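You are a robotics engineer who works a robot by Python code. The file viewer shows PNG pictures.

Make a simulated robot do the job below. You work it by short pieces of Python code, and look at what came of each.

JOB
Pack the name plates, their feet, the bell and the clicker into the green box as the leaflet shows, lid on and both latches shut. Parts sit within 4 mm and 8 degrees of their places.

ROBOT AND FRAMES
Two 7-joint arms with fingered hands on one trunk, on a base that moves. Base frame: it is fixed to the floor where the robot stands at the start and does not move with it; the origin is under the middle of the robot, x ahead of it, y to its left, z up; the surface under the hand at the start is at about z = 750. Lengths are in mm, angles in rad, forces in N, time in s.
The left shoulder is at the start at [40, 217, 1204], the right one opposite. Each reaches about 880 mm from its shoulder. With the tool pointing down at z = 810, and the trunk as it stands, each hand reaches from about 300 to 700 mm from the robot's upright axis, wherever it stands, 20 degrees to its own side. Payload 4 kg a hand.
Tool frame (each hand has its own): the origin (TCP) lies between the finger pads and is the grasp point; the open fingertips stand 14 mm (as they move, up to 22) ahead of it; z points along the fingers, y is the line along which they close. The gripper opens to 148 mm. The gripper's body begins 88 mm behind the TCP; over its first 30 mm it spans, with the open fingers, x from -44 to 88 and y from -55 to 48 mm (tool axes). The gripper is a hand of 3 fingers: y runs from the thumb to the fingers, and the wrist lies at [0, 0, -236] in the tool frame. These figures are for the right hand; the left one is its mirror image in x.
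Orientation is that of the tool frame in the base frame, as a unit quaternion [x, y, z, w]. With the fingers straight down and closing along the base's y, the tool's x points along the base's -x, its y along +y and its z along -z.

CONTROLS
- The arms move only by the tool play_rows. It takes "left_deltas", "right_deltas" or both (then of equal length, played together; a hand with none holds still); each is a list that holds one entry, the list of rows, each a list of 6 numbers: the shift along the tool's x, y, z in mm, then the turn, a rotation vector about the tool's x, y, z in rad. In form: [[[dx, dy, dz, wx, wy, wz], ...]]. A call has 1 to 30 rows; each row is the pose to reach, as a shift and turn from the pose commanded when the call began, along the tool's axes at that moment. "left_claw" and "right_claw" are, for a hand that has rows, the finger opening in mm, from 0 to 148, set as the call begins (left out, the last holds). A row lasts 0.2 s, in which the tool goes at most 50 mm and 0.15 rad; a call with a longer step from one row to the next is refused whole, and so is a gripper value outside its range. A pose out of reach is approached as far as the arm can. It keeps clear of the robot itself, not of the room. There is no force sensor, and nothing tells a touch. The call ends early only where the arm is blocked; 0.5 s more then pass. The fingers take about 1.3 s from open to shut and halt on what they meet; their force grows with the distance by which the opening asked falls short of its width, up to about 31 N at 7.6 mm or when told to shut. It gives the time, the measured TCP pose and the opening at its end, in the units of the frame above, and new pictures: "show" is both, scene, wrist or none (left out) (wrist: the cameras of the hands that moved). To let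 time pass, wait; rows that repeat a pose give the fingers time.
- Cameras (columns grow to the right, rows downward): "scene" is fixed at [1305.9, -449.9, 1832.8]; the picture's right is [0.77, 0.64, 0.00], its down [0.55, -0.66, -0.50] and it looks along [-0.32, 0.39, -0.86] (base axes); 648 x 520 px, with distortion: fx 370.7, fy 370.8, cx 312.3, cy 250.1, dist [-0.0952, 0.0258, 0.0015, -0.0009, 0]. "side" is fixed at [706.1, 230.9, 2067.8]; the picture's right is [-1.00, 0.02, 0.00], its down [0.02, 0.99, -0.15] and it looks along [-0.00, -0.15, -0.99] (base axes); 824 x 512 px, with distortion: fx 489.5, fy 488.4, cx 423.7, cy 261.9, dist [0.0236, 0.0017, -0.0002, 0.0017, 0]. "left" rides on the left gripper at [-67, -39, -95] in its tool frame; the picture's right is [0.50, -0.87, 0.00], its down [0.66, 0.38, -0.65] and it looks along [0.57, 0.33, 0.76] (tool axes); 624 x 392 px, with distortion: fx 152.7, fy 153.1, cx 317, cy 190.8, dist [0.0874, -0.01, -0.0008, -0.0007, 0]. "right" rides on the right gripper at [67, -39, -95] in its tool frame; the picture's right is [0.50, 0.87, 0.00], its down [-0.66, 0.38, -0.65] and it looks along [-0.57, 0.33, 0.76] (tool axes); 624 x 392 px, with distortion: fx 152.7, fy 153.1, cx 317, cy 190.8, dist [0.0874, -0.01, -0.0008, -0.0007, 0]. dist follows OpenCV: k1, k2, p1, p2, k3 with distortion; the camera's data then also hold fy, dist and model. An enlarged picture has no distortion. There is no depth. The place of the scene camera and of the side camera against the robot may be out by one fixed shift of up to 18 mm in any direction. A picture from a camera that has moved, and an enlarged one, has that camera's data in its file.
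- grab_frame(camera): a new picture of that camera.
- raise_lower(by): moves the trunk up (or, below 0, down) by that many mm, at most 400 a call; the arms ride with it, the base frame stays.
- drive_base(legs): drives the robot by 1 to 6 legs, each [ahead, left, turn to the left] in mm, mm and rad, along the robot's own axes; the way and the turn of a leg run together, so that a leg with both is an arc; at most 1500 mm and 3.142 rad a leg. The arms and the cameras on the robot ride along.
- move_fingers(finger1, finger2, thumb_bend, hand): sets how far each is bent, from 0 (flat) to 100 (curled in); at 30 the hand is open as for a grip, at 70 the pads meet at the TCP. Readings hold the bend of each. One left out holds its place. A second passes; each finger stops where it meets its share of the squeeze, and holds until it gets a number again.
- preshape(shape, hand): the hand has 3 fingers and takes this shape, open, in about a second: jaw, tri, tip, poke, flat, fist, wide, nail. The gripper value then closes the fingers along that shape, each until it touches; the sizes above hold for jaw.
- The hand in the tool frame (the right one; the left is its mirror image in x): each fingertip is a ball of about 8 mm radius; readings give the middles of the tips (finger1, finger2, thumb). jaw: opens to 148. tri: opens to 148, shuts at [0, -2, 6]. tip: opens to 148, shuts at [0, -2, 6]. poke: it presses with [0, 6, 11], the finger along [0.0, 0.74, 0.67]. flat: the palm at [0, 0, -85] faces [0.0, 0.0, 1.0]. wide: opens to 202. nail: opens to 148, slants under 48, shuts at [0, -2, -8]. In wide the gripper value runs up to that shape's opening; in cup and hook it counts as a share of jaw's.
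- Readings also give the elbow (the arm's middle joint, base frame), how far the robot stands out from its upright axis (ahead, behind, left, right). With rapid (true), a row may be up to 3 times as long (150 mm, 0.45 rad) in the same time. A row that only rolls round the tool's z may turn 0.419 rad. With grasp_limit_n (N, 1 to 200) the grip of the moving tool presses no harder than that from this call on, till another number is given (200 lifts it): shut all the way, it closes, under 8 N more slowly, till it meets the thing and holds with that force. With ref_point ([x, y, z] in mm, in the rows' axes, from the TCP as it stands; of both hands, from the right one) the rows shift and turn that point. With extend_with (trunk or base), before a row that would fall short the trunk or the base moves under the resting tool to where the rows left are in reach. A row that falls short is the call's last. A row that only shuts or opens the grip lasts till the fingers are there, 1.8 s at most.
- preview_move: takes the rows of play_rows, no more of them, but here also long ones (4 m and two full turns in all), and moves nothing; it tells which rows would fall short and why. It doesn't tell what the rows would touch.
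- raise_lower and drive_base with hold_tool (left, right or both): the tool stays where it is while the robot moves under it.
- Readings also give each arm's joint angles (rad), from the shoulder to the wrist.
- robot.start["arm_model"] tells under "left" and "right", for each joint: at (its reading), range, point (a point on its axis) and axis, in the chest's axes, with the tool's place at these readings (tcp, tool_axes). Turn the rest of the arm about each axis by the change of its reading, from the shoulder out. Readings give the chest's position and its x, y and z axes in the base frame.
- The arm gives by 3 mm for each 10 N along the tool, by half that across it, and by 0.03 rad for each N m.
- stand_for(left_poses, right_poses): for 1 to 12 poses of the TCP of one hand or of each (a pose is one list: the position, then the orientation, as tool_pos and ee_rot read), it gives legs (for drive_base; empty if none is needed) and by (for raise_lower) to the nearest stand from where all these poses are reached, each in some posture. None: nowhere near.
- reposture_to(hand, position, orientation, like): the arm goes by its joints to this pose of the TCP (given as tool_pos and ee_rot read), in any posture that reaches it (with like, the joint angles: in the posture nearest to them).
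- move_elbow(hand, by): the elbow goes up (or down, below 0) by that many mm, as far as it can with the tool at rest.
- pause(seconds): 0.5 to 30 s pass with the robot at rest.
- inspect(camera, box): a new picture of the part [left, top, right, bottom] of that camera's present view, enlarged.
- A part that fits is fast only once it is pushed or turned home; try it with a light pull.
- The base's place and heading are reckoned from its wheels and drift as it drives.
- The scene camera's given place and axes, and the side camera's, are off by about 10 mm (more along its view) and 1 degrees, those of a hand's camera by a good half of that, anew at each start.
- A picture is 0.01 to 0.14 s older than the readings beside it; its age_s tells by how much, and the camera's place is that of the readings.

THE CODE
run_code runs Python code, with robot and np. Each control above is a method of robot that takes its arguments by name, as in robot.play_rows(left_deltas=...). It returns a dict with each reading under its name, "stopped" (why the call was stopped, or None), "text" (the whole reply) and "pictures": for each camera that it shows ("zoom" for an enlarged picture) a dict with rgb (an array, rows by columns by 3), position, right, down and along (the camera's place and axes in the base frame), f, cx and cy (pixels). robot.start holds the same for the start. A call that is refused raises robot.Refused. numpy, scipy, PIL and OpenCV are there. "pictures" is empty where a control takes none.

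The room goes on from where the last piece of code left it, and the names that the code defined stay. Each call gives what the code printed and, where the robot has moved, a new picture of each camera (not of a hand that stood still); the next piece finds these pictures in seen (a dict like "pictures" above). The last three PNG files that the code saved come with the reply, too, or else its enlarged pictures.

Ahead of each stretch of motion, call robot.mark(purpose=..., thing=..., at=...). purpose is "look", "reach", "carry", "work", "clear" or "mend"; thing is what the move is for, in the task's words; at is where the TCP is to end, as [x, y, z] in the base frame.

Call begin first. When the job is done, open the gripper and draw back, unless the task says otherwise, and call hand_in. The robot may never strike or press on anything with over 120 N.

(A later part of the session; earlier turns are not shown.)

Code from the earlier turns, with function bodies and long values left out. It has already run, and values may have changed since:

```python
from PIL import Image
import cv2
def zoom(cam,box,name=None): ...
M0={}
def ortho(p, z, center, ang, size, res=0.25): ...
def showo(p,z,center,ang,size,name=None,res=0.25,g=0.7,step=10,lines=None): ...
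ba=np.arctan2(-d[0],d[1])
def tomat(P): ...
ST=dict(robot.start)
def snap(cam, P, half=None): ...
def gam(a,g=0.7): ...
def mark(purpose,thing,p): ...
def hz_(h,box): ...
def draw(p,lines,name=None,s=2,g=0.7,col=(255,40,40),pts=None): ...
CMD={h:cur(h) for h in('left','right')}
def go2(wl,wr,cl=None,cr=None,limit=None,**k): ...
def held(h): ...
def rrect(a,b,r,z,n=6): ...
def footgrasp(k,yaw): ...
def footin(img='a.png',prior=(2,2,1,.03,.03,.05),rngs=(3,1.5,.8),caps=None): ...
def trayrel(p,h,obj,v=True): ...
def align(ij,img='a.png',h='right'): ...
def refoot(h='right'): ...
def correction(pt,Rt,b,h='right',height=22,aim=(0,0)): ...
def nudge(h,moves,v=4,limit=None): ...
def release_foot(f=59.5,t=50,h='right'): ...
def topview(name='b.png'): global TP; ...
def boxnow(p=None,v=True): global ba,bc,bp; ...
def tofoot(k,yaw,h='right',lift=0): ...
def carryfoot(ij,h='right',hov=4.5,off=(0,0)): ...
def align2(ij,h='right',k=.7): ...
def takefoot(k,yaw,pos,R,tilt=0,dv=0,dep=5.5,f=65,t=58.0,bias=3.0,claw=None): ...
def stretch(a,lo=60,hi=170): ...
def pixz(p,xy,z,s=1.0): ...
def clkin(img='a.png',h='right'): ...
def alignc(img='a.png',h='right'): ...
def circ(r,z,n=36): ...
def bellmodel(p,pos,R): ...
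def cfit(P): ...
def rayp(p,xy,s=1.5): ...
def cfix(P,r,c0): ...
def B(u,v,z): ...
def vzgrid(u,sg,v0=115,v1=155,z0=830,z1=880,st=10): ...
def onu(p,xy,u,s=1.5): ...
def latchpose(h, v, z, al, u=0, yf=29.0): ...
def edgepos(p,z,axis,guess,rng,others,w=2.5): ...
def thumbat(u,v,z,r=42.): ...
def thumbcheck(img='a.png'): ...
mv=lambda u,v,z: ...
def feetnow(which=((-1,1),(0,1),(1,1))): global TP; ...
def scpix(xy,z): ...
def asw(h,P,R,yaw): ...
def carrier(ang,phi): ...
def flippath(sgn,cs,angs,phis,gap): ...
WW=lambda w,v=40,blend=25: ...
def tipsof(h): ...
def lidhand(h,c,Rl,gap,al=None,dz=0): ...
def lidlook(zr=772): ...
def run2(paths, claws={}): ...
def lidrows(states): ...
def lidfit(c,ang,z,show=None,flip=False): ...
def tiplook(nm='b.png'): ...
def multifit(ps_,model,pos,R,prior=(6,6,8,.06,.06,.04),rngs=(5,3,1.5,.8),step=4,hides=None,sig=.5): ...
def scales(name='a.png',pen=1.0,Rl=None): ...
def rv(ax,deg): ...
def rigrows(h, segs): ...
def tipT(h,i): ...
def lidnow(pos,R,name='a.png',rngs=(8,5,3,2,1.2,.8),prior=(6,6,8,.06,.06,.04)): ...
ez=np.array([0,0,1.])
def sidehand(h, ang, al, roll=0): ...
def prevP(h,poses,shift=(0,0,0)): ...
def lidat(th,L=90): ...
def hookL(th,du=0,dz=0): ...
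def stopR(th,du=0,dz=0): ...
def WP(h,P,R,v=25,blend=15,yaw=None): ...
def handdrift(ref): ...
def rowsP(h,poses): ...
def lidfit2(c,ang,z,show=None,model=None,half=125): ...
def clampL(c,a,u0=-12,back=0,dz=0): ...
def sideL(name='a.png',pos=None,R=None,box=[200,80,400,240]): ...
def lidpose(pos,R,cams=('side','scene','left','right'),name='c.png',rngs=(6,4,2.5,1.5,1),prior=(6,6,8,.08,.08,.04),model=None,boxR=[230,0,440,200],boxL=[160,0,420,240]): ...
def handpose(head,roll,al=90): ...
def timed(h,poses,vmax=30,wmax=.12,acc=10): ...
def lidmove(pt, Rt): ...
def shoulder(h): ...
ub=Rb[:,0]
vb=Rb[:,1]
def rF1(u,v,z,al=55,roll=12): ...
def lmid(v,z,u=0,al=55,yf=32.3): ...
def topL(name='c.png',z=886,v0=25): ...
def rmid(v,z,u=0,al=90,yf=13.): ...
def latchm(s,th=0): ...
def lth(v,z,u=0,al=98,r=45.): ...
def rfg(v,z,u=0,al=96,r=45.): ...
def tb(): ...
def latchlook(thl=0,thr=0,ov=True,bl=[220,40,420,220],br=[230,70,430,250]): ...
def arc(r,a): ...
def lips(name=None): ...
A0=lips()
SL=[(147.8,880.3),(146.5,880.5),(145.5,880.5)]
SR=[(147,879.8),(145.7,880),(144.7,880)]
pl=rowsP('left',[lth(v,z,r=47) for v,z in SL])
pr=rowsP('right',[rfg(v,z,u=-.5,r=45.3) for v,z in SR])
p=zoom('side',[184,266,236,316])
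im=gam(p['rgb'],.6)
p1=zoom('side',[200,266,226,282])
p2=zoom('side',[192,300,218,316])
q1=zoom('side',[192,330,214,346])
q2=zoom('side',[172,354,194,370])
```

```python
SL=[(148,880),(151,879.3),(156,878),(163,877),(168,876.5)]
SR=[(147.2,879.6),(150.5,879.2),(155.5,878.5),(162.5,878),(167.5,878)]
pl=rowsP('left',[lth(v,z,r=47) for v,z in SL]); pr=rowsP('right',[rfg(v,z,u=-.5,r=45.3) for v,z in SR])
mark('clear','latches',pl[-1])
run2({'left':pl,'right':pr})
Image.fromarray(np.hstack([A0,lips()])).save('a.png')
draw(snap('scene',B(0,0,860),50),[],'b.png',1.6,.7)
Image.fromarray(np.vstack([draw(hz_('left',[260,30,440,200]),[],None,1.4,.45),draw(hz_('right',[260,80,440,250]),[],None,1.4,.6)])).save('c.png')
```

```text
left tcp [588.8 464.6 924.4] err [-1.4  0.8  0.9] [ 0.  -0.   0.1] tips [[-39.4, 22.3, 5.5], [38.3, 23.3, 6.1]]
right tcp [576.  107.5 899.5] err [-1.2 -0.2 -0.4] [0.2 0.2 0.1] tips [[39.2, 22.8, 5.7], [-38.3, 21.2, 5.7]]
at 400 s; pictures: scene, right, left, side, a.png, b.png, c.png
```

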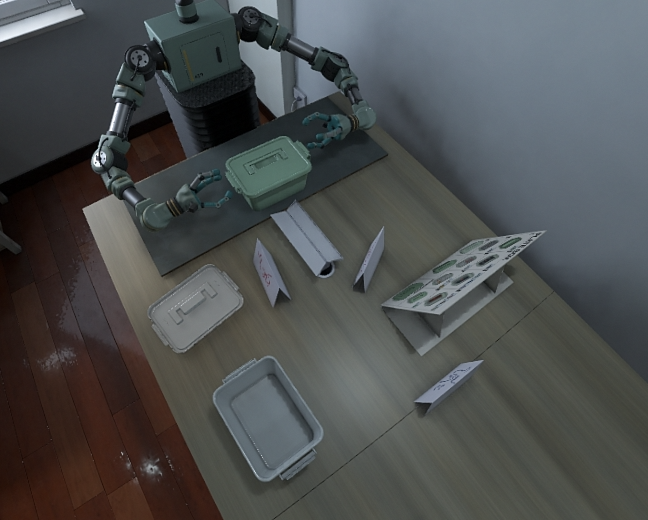

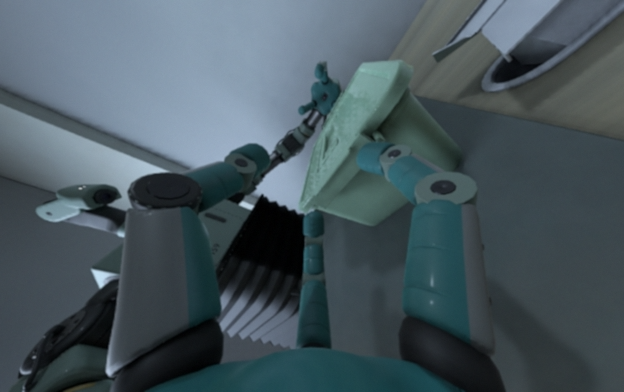

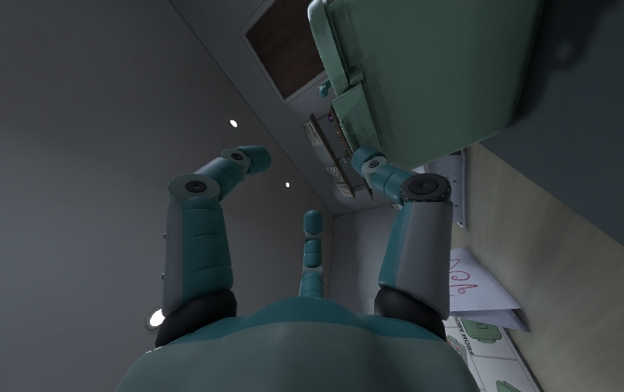

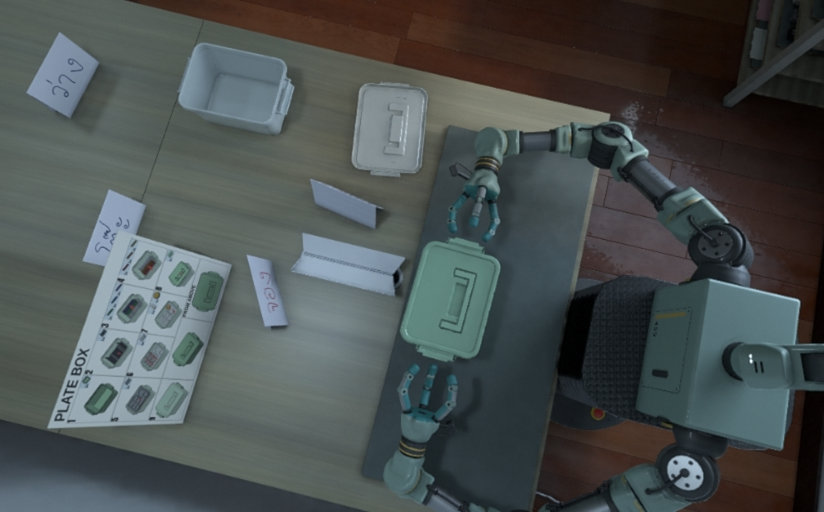

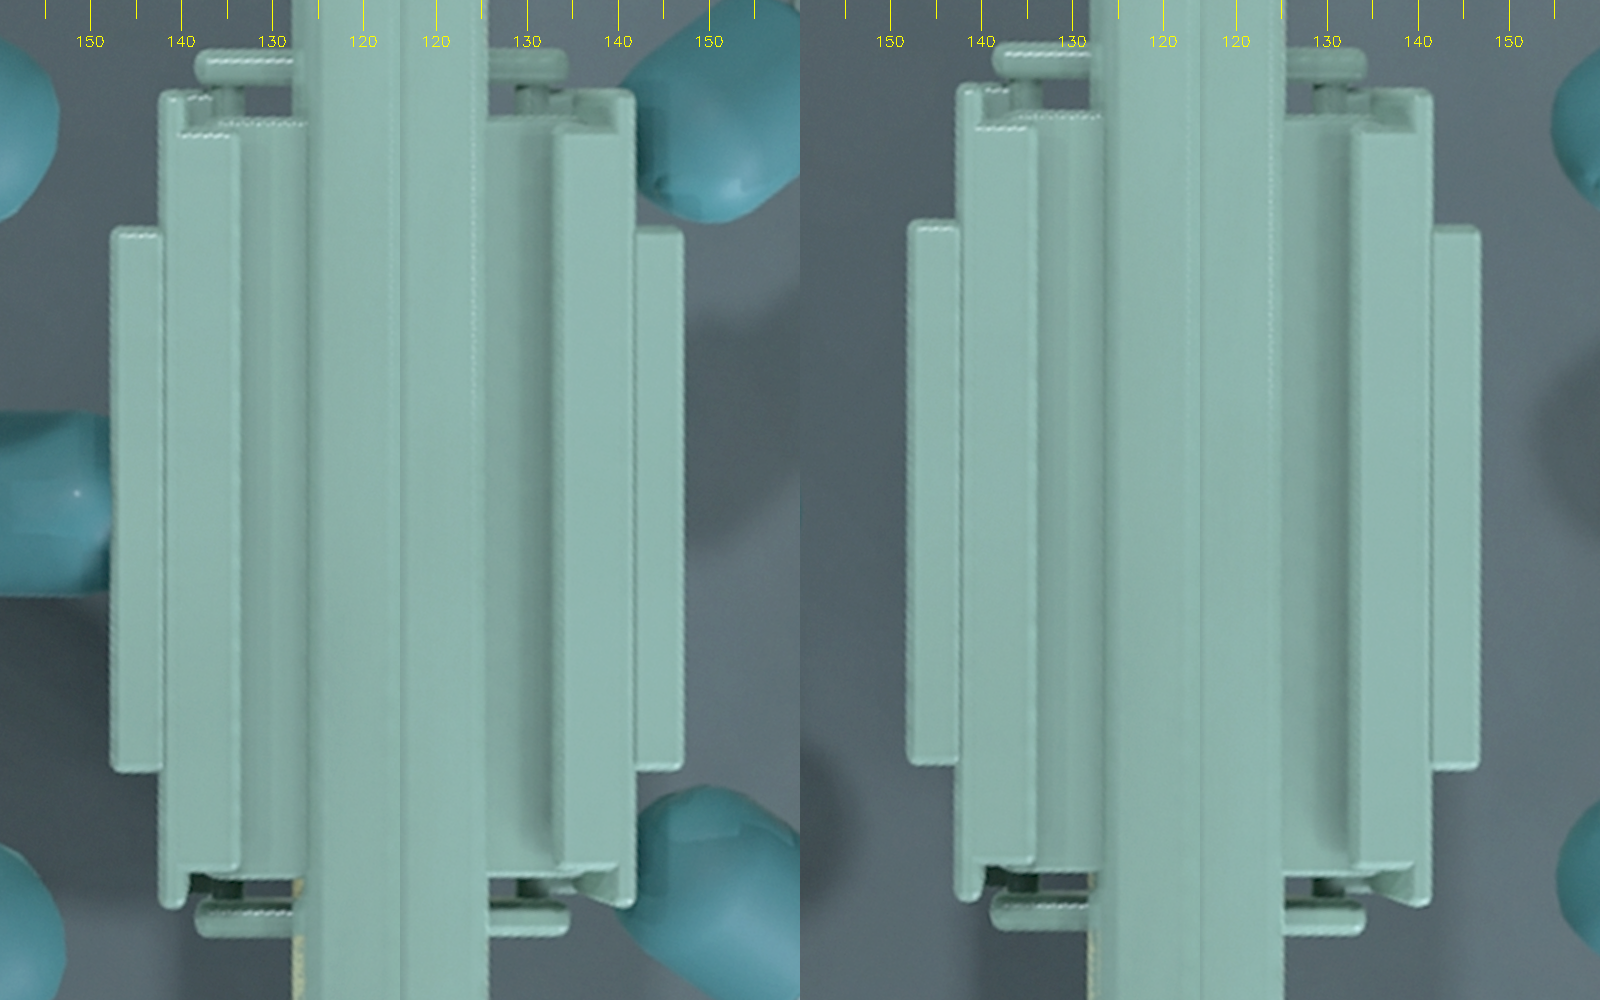

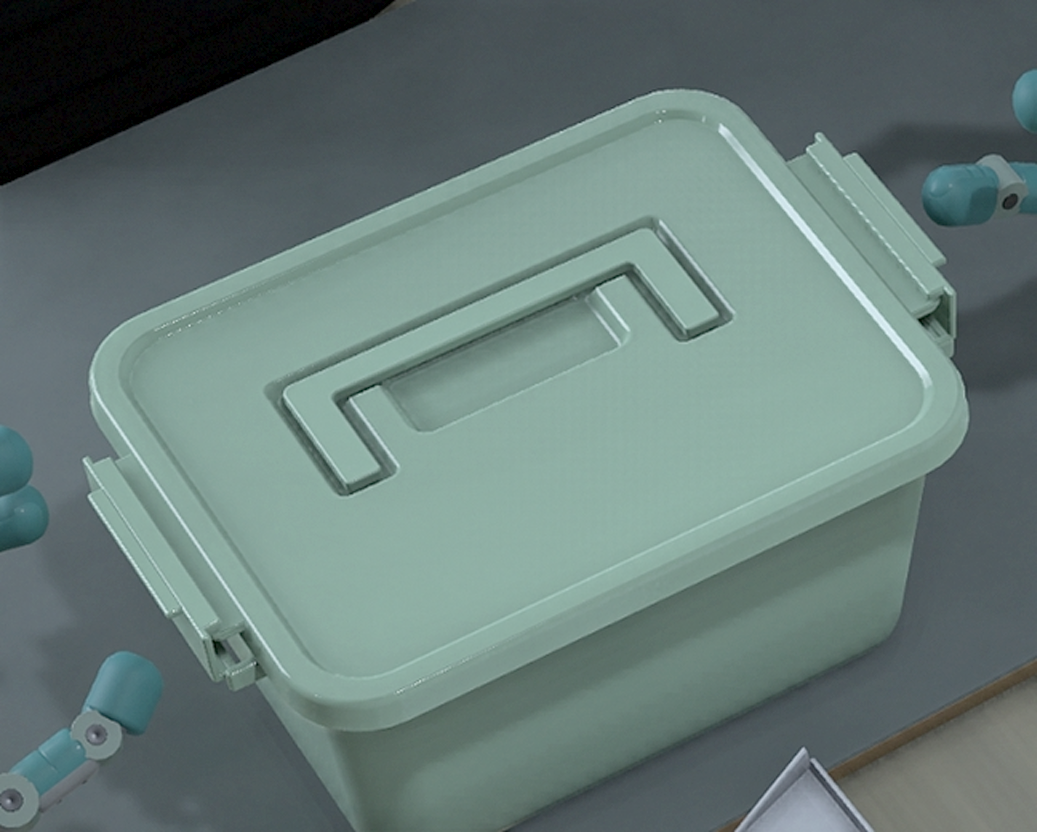

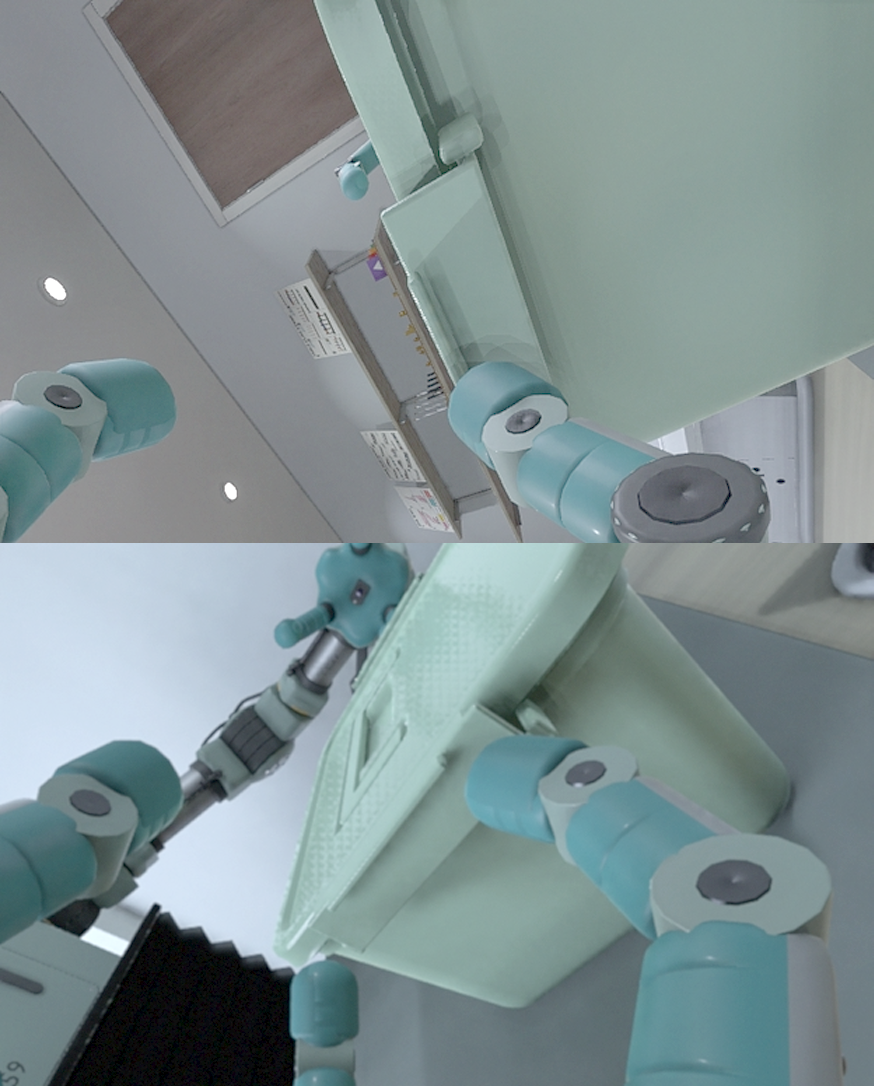

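```python
PL,RLh=CMD['left']; PR,RRh=CMD['right']
wl=[WP('left',PL+55*vb+75*ez-70*ub,rv(ub,15)@RLh,v=26)]
wr=[WP('right',PR-55*vb+95*ez-70*ub,rv(ub,-15)@RRh,v=26)]
mark('clear','green box',wl[-1]['w'])
go2(wl,wr,cl=148,cr=148)
print(tomat(ST['left_elbow']),tomat(ST['right_elbow']))
s0=robot.start['pictures']; print(s0.keys())
b=robot.grab_frame(camera='side')['pictures']['side']['rgb']; a=robot.grab_frame(camera='scene')['pictures']['scene']['rgb']
b0=M0['side']['rgb'] if 'side' not in s0 else s0['side']['rgb']
Image.fromarray(np.vstack([gam(b0,.8),gam(b,.8)])).resize((1236,1536)).save('a.png')
Image.fromarray(np.hstack([gam(s0['scene']['rgb'],.8),gam(a,.8)])).resize((1944,780)).save('b.png')
showo(snap('side',B(0,0,880),110),885,B(0,0,885),ba,(230,330),'c.png',res=.28,lines=[rrect(93.5,124.5,28,0)[:,:2]])
```

```text
left mat [522.5 518.5 999.2] yaw 267.85 tilt [-82.99, 3.47] open 147.8 q [1.15, 1.11, -1.1, 1.54, -0.77, 1.48, 1.26] t 402.0
  rows 7 err [ 0.4 -2.6  0.7] [-0.14, 0.1, 0.56]
right mat [503.4  55.6 994.6] yaw 267.67 tilt [80.88, -2.89] open 147.1 q [0.98, 1.18, -0.89, 1.63, -0.84, 1.43, -1.77] t 402.0
  rows 7 err [-1.9  0.5 -0.3] [-0.32, -0.08, -0.04]
[ 261.3  827.  1013.6] [ 220.1 -252.  1004.3]
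dict_keys(['scene', 'right', 'left', 'side'])
at 402 s; pictures: scene, right, left, side, a.png, b.png, c.png
```

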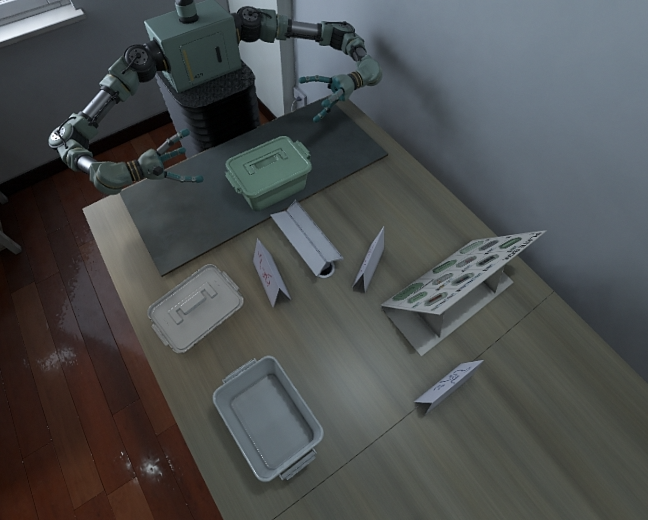

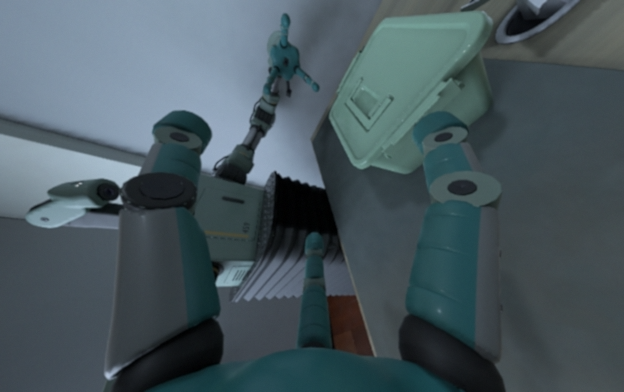

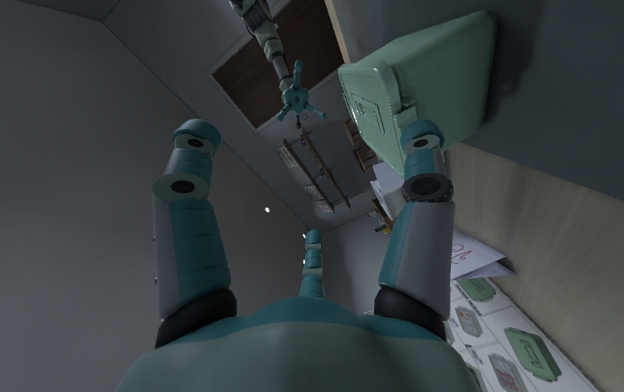

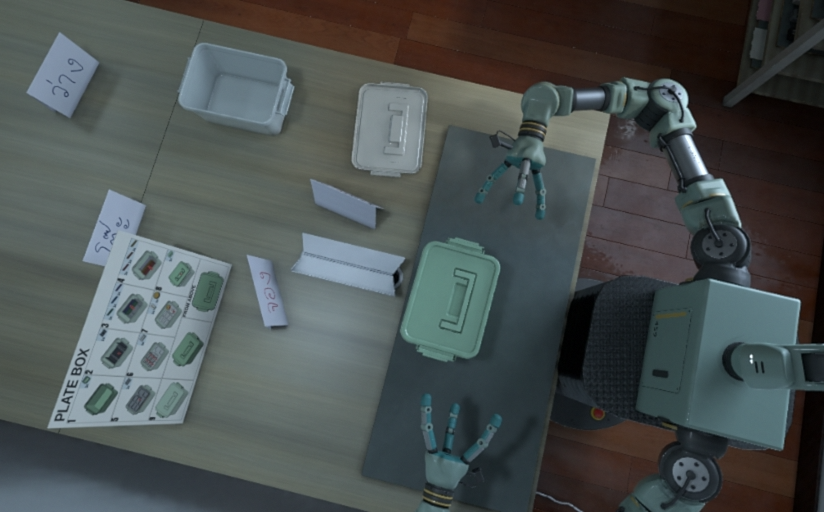

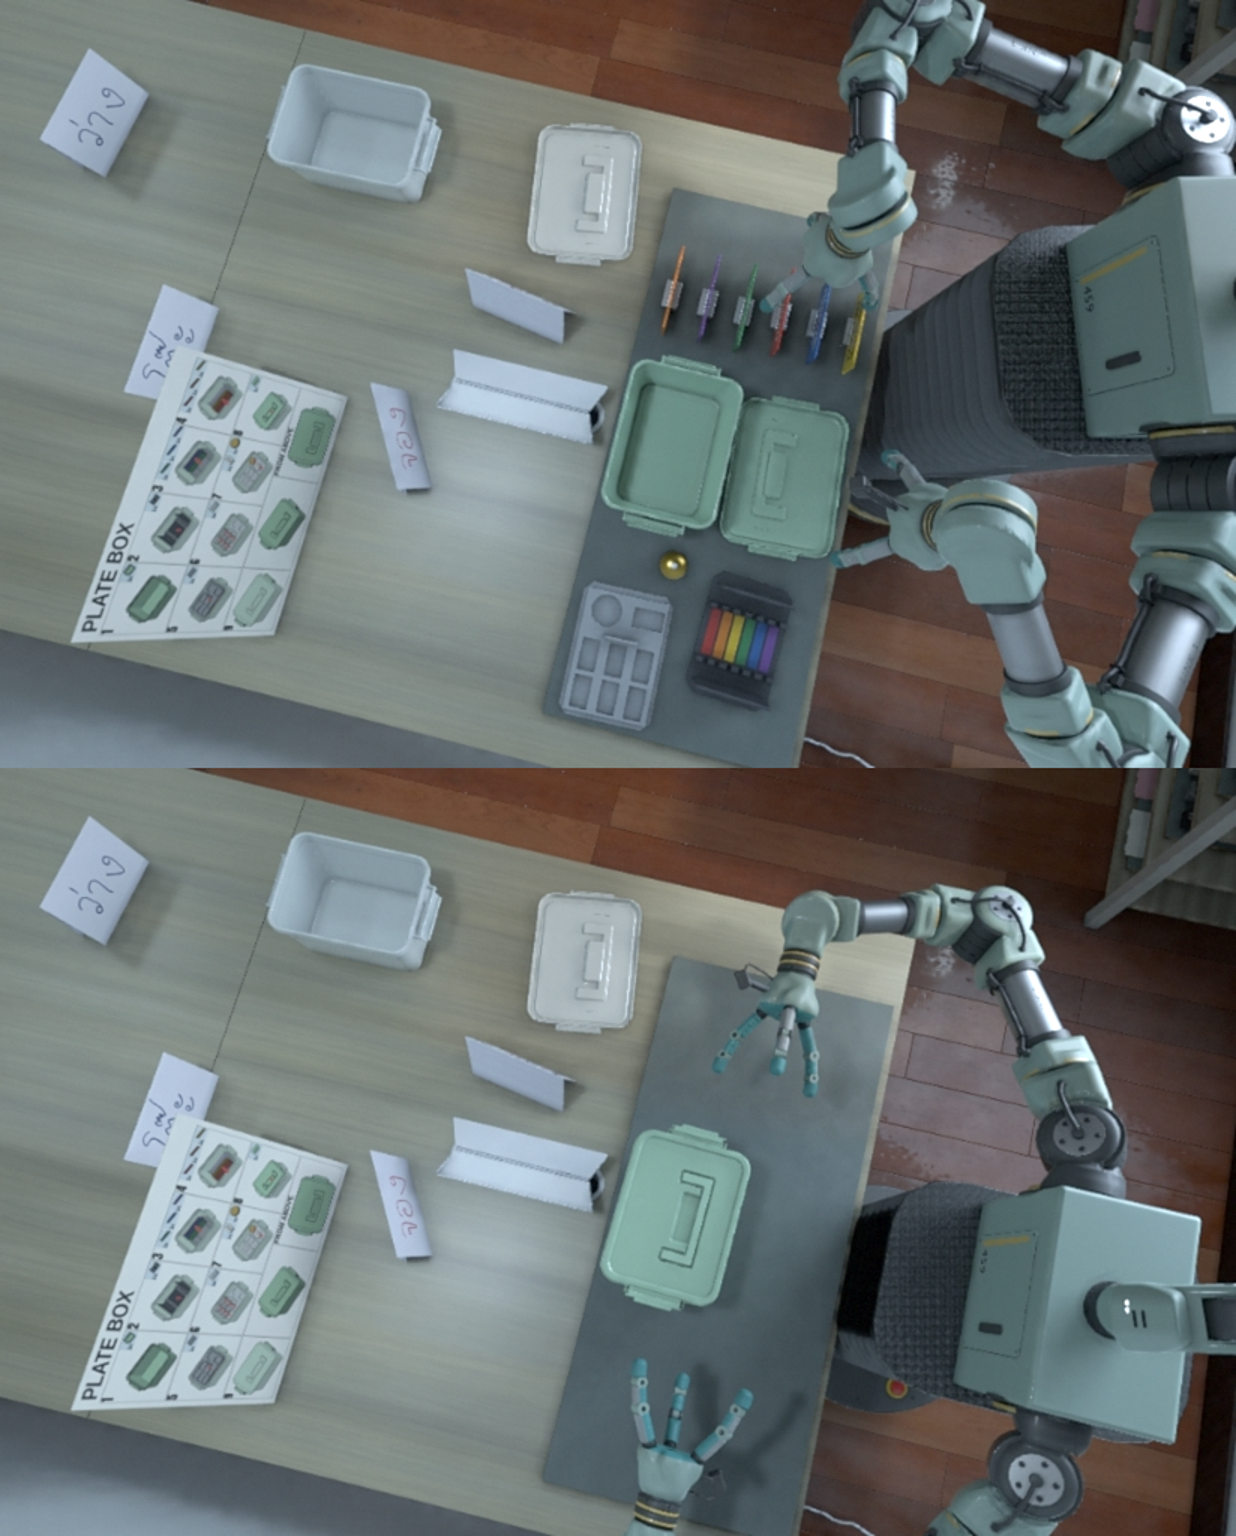

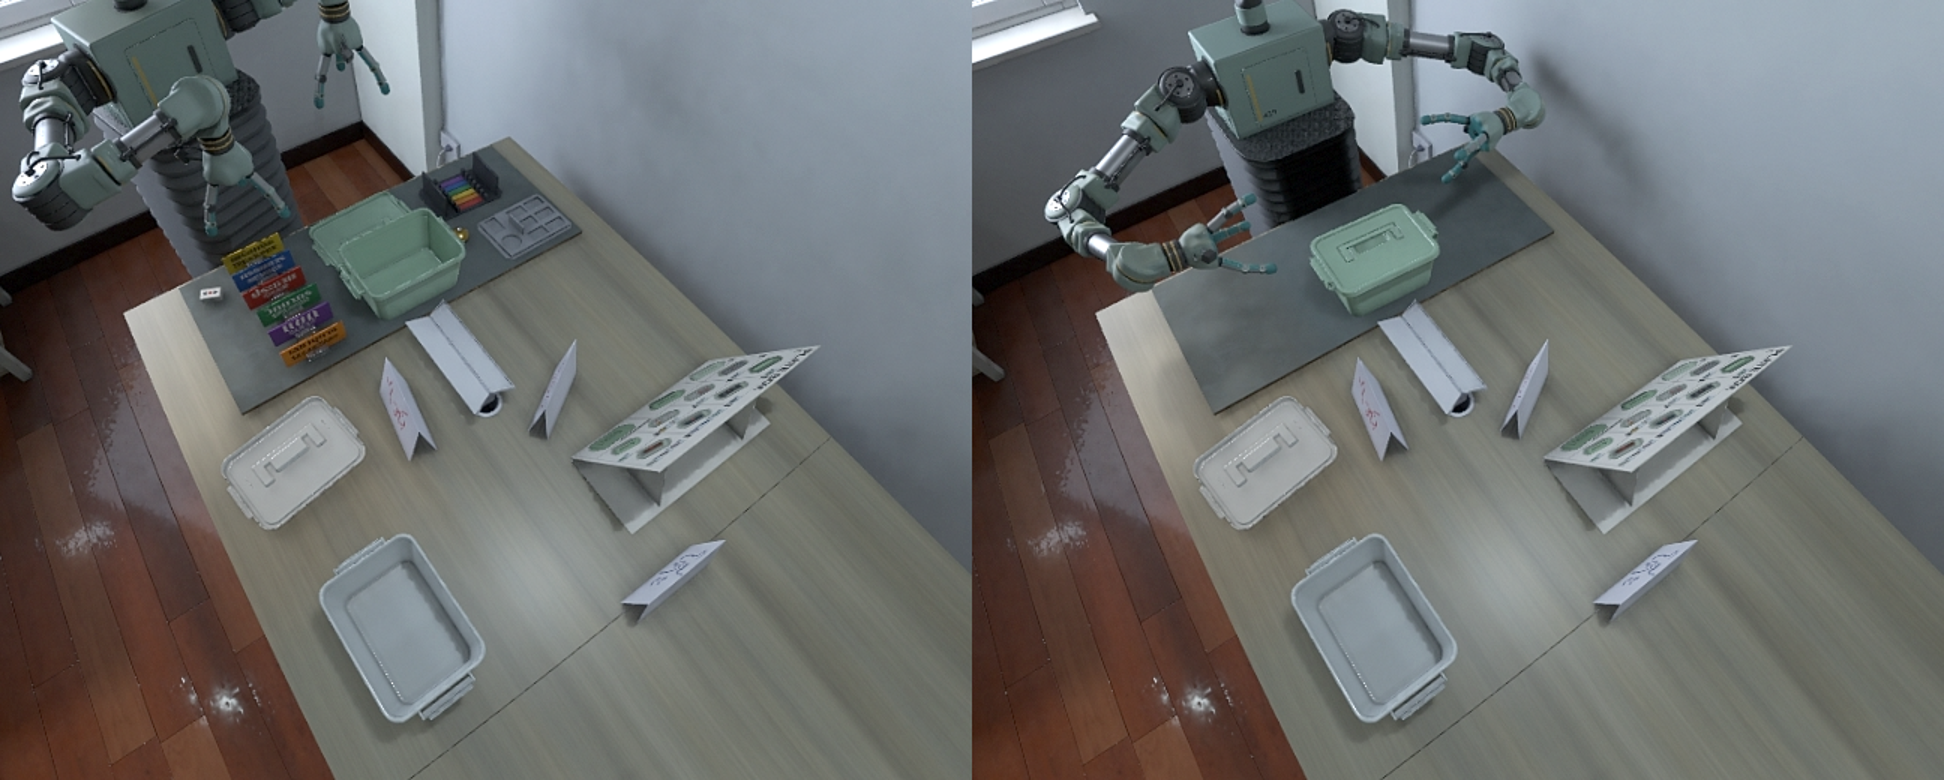

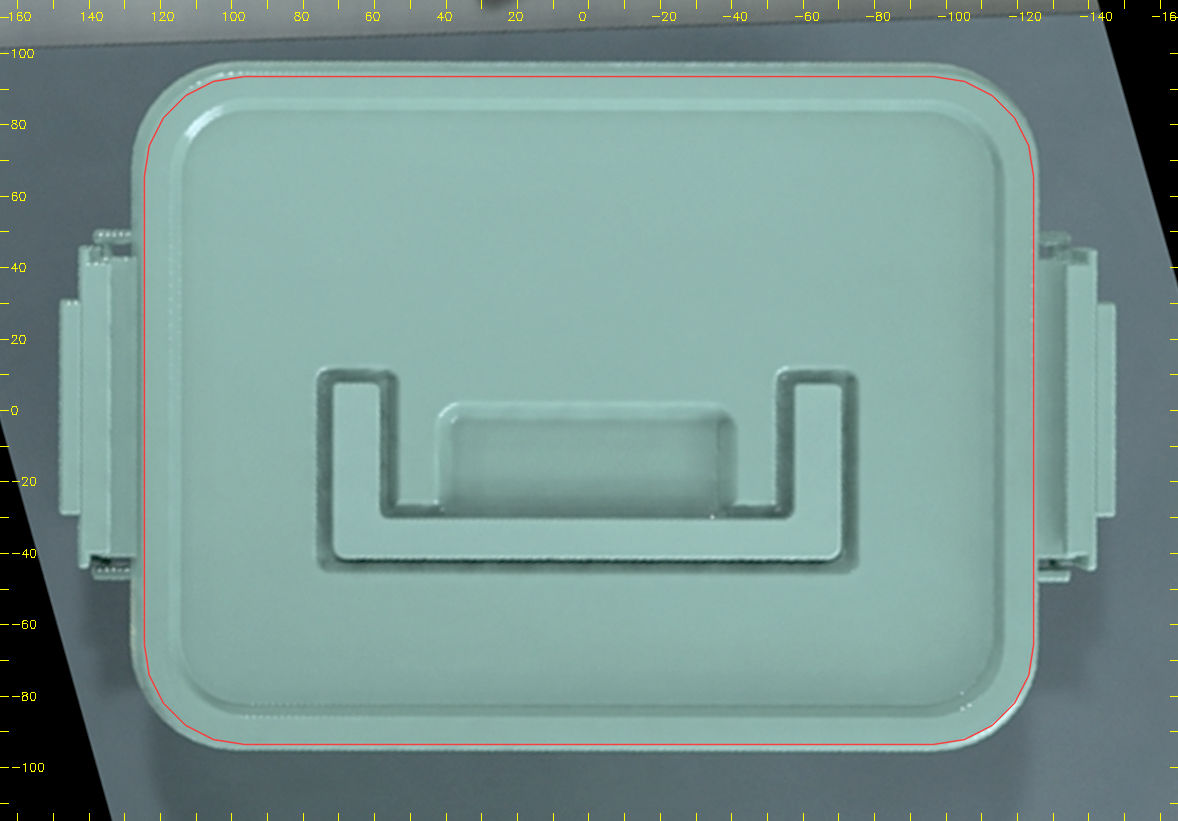

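Request:
hand_in()

```text
Handed in.
```

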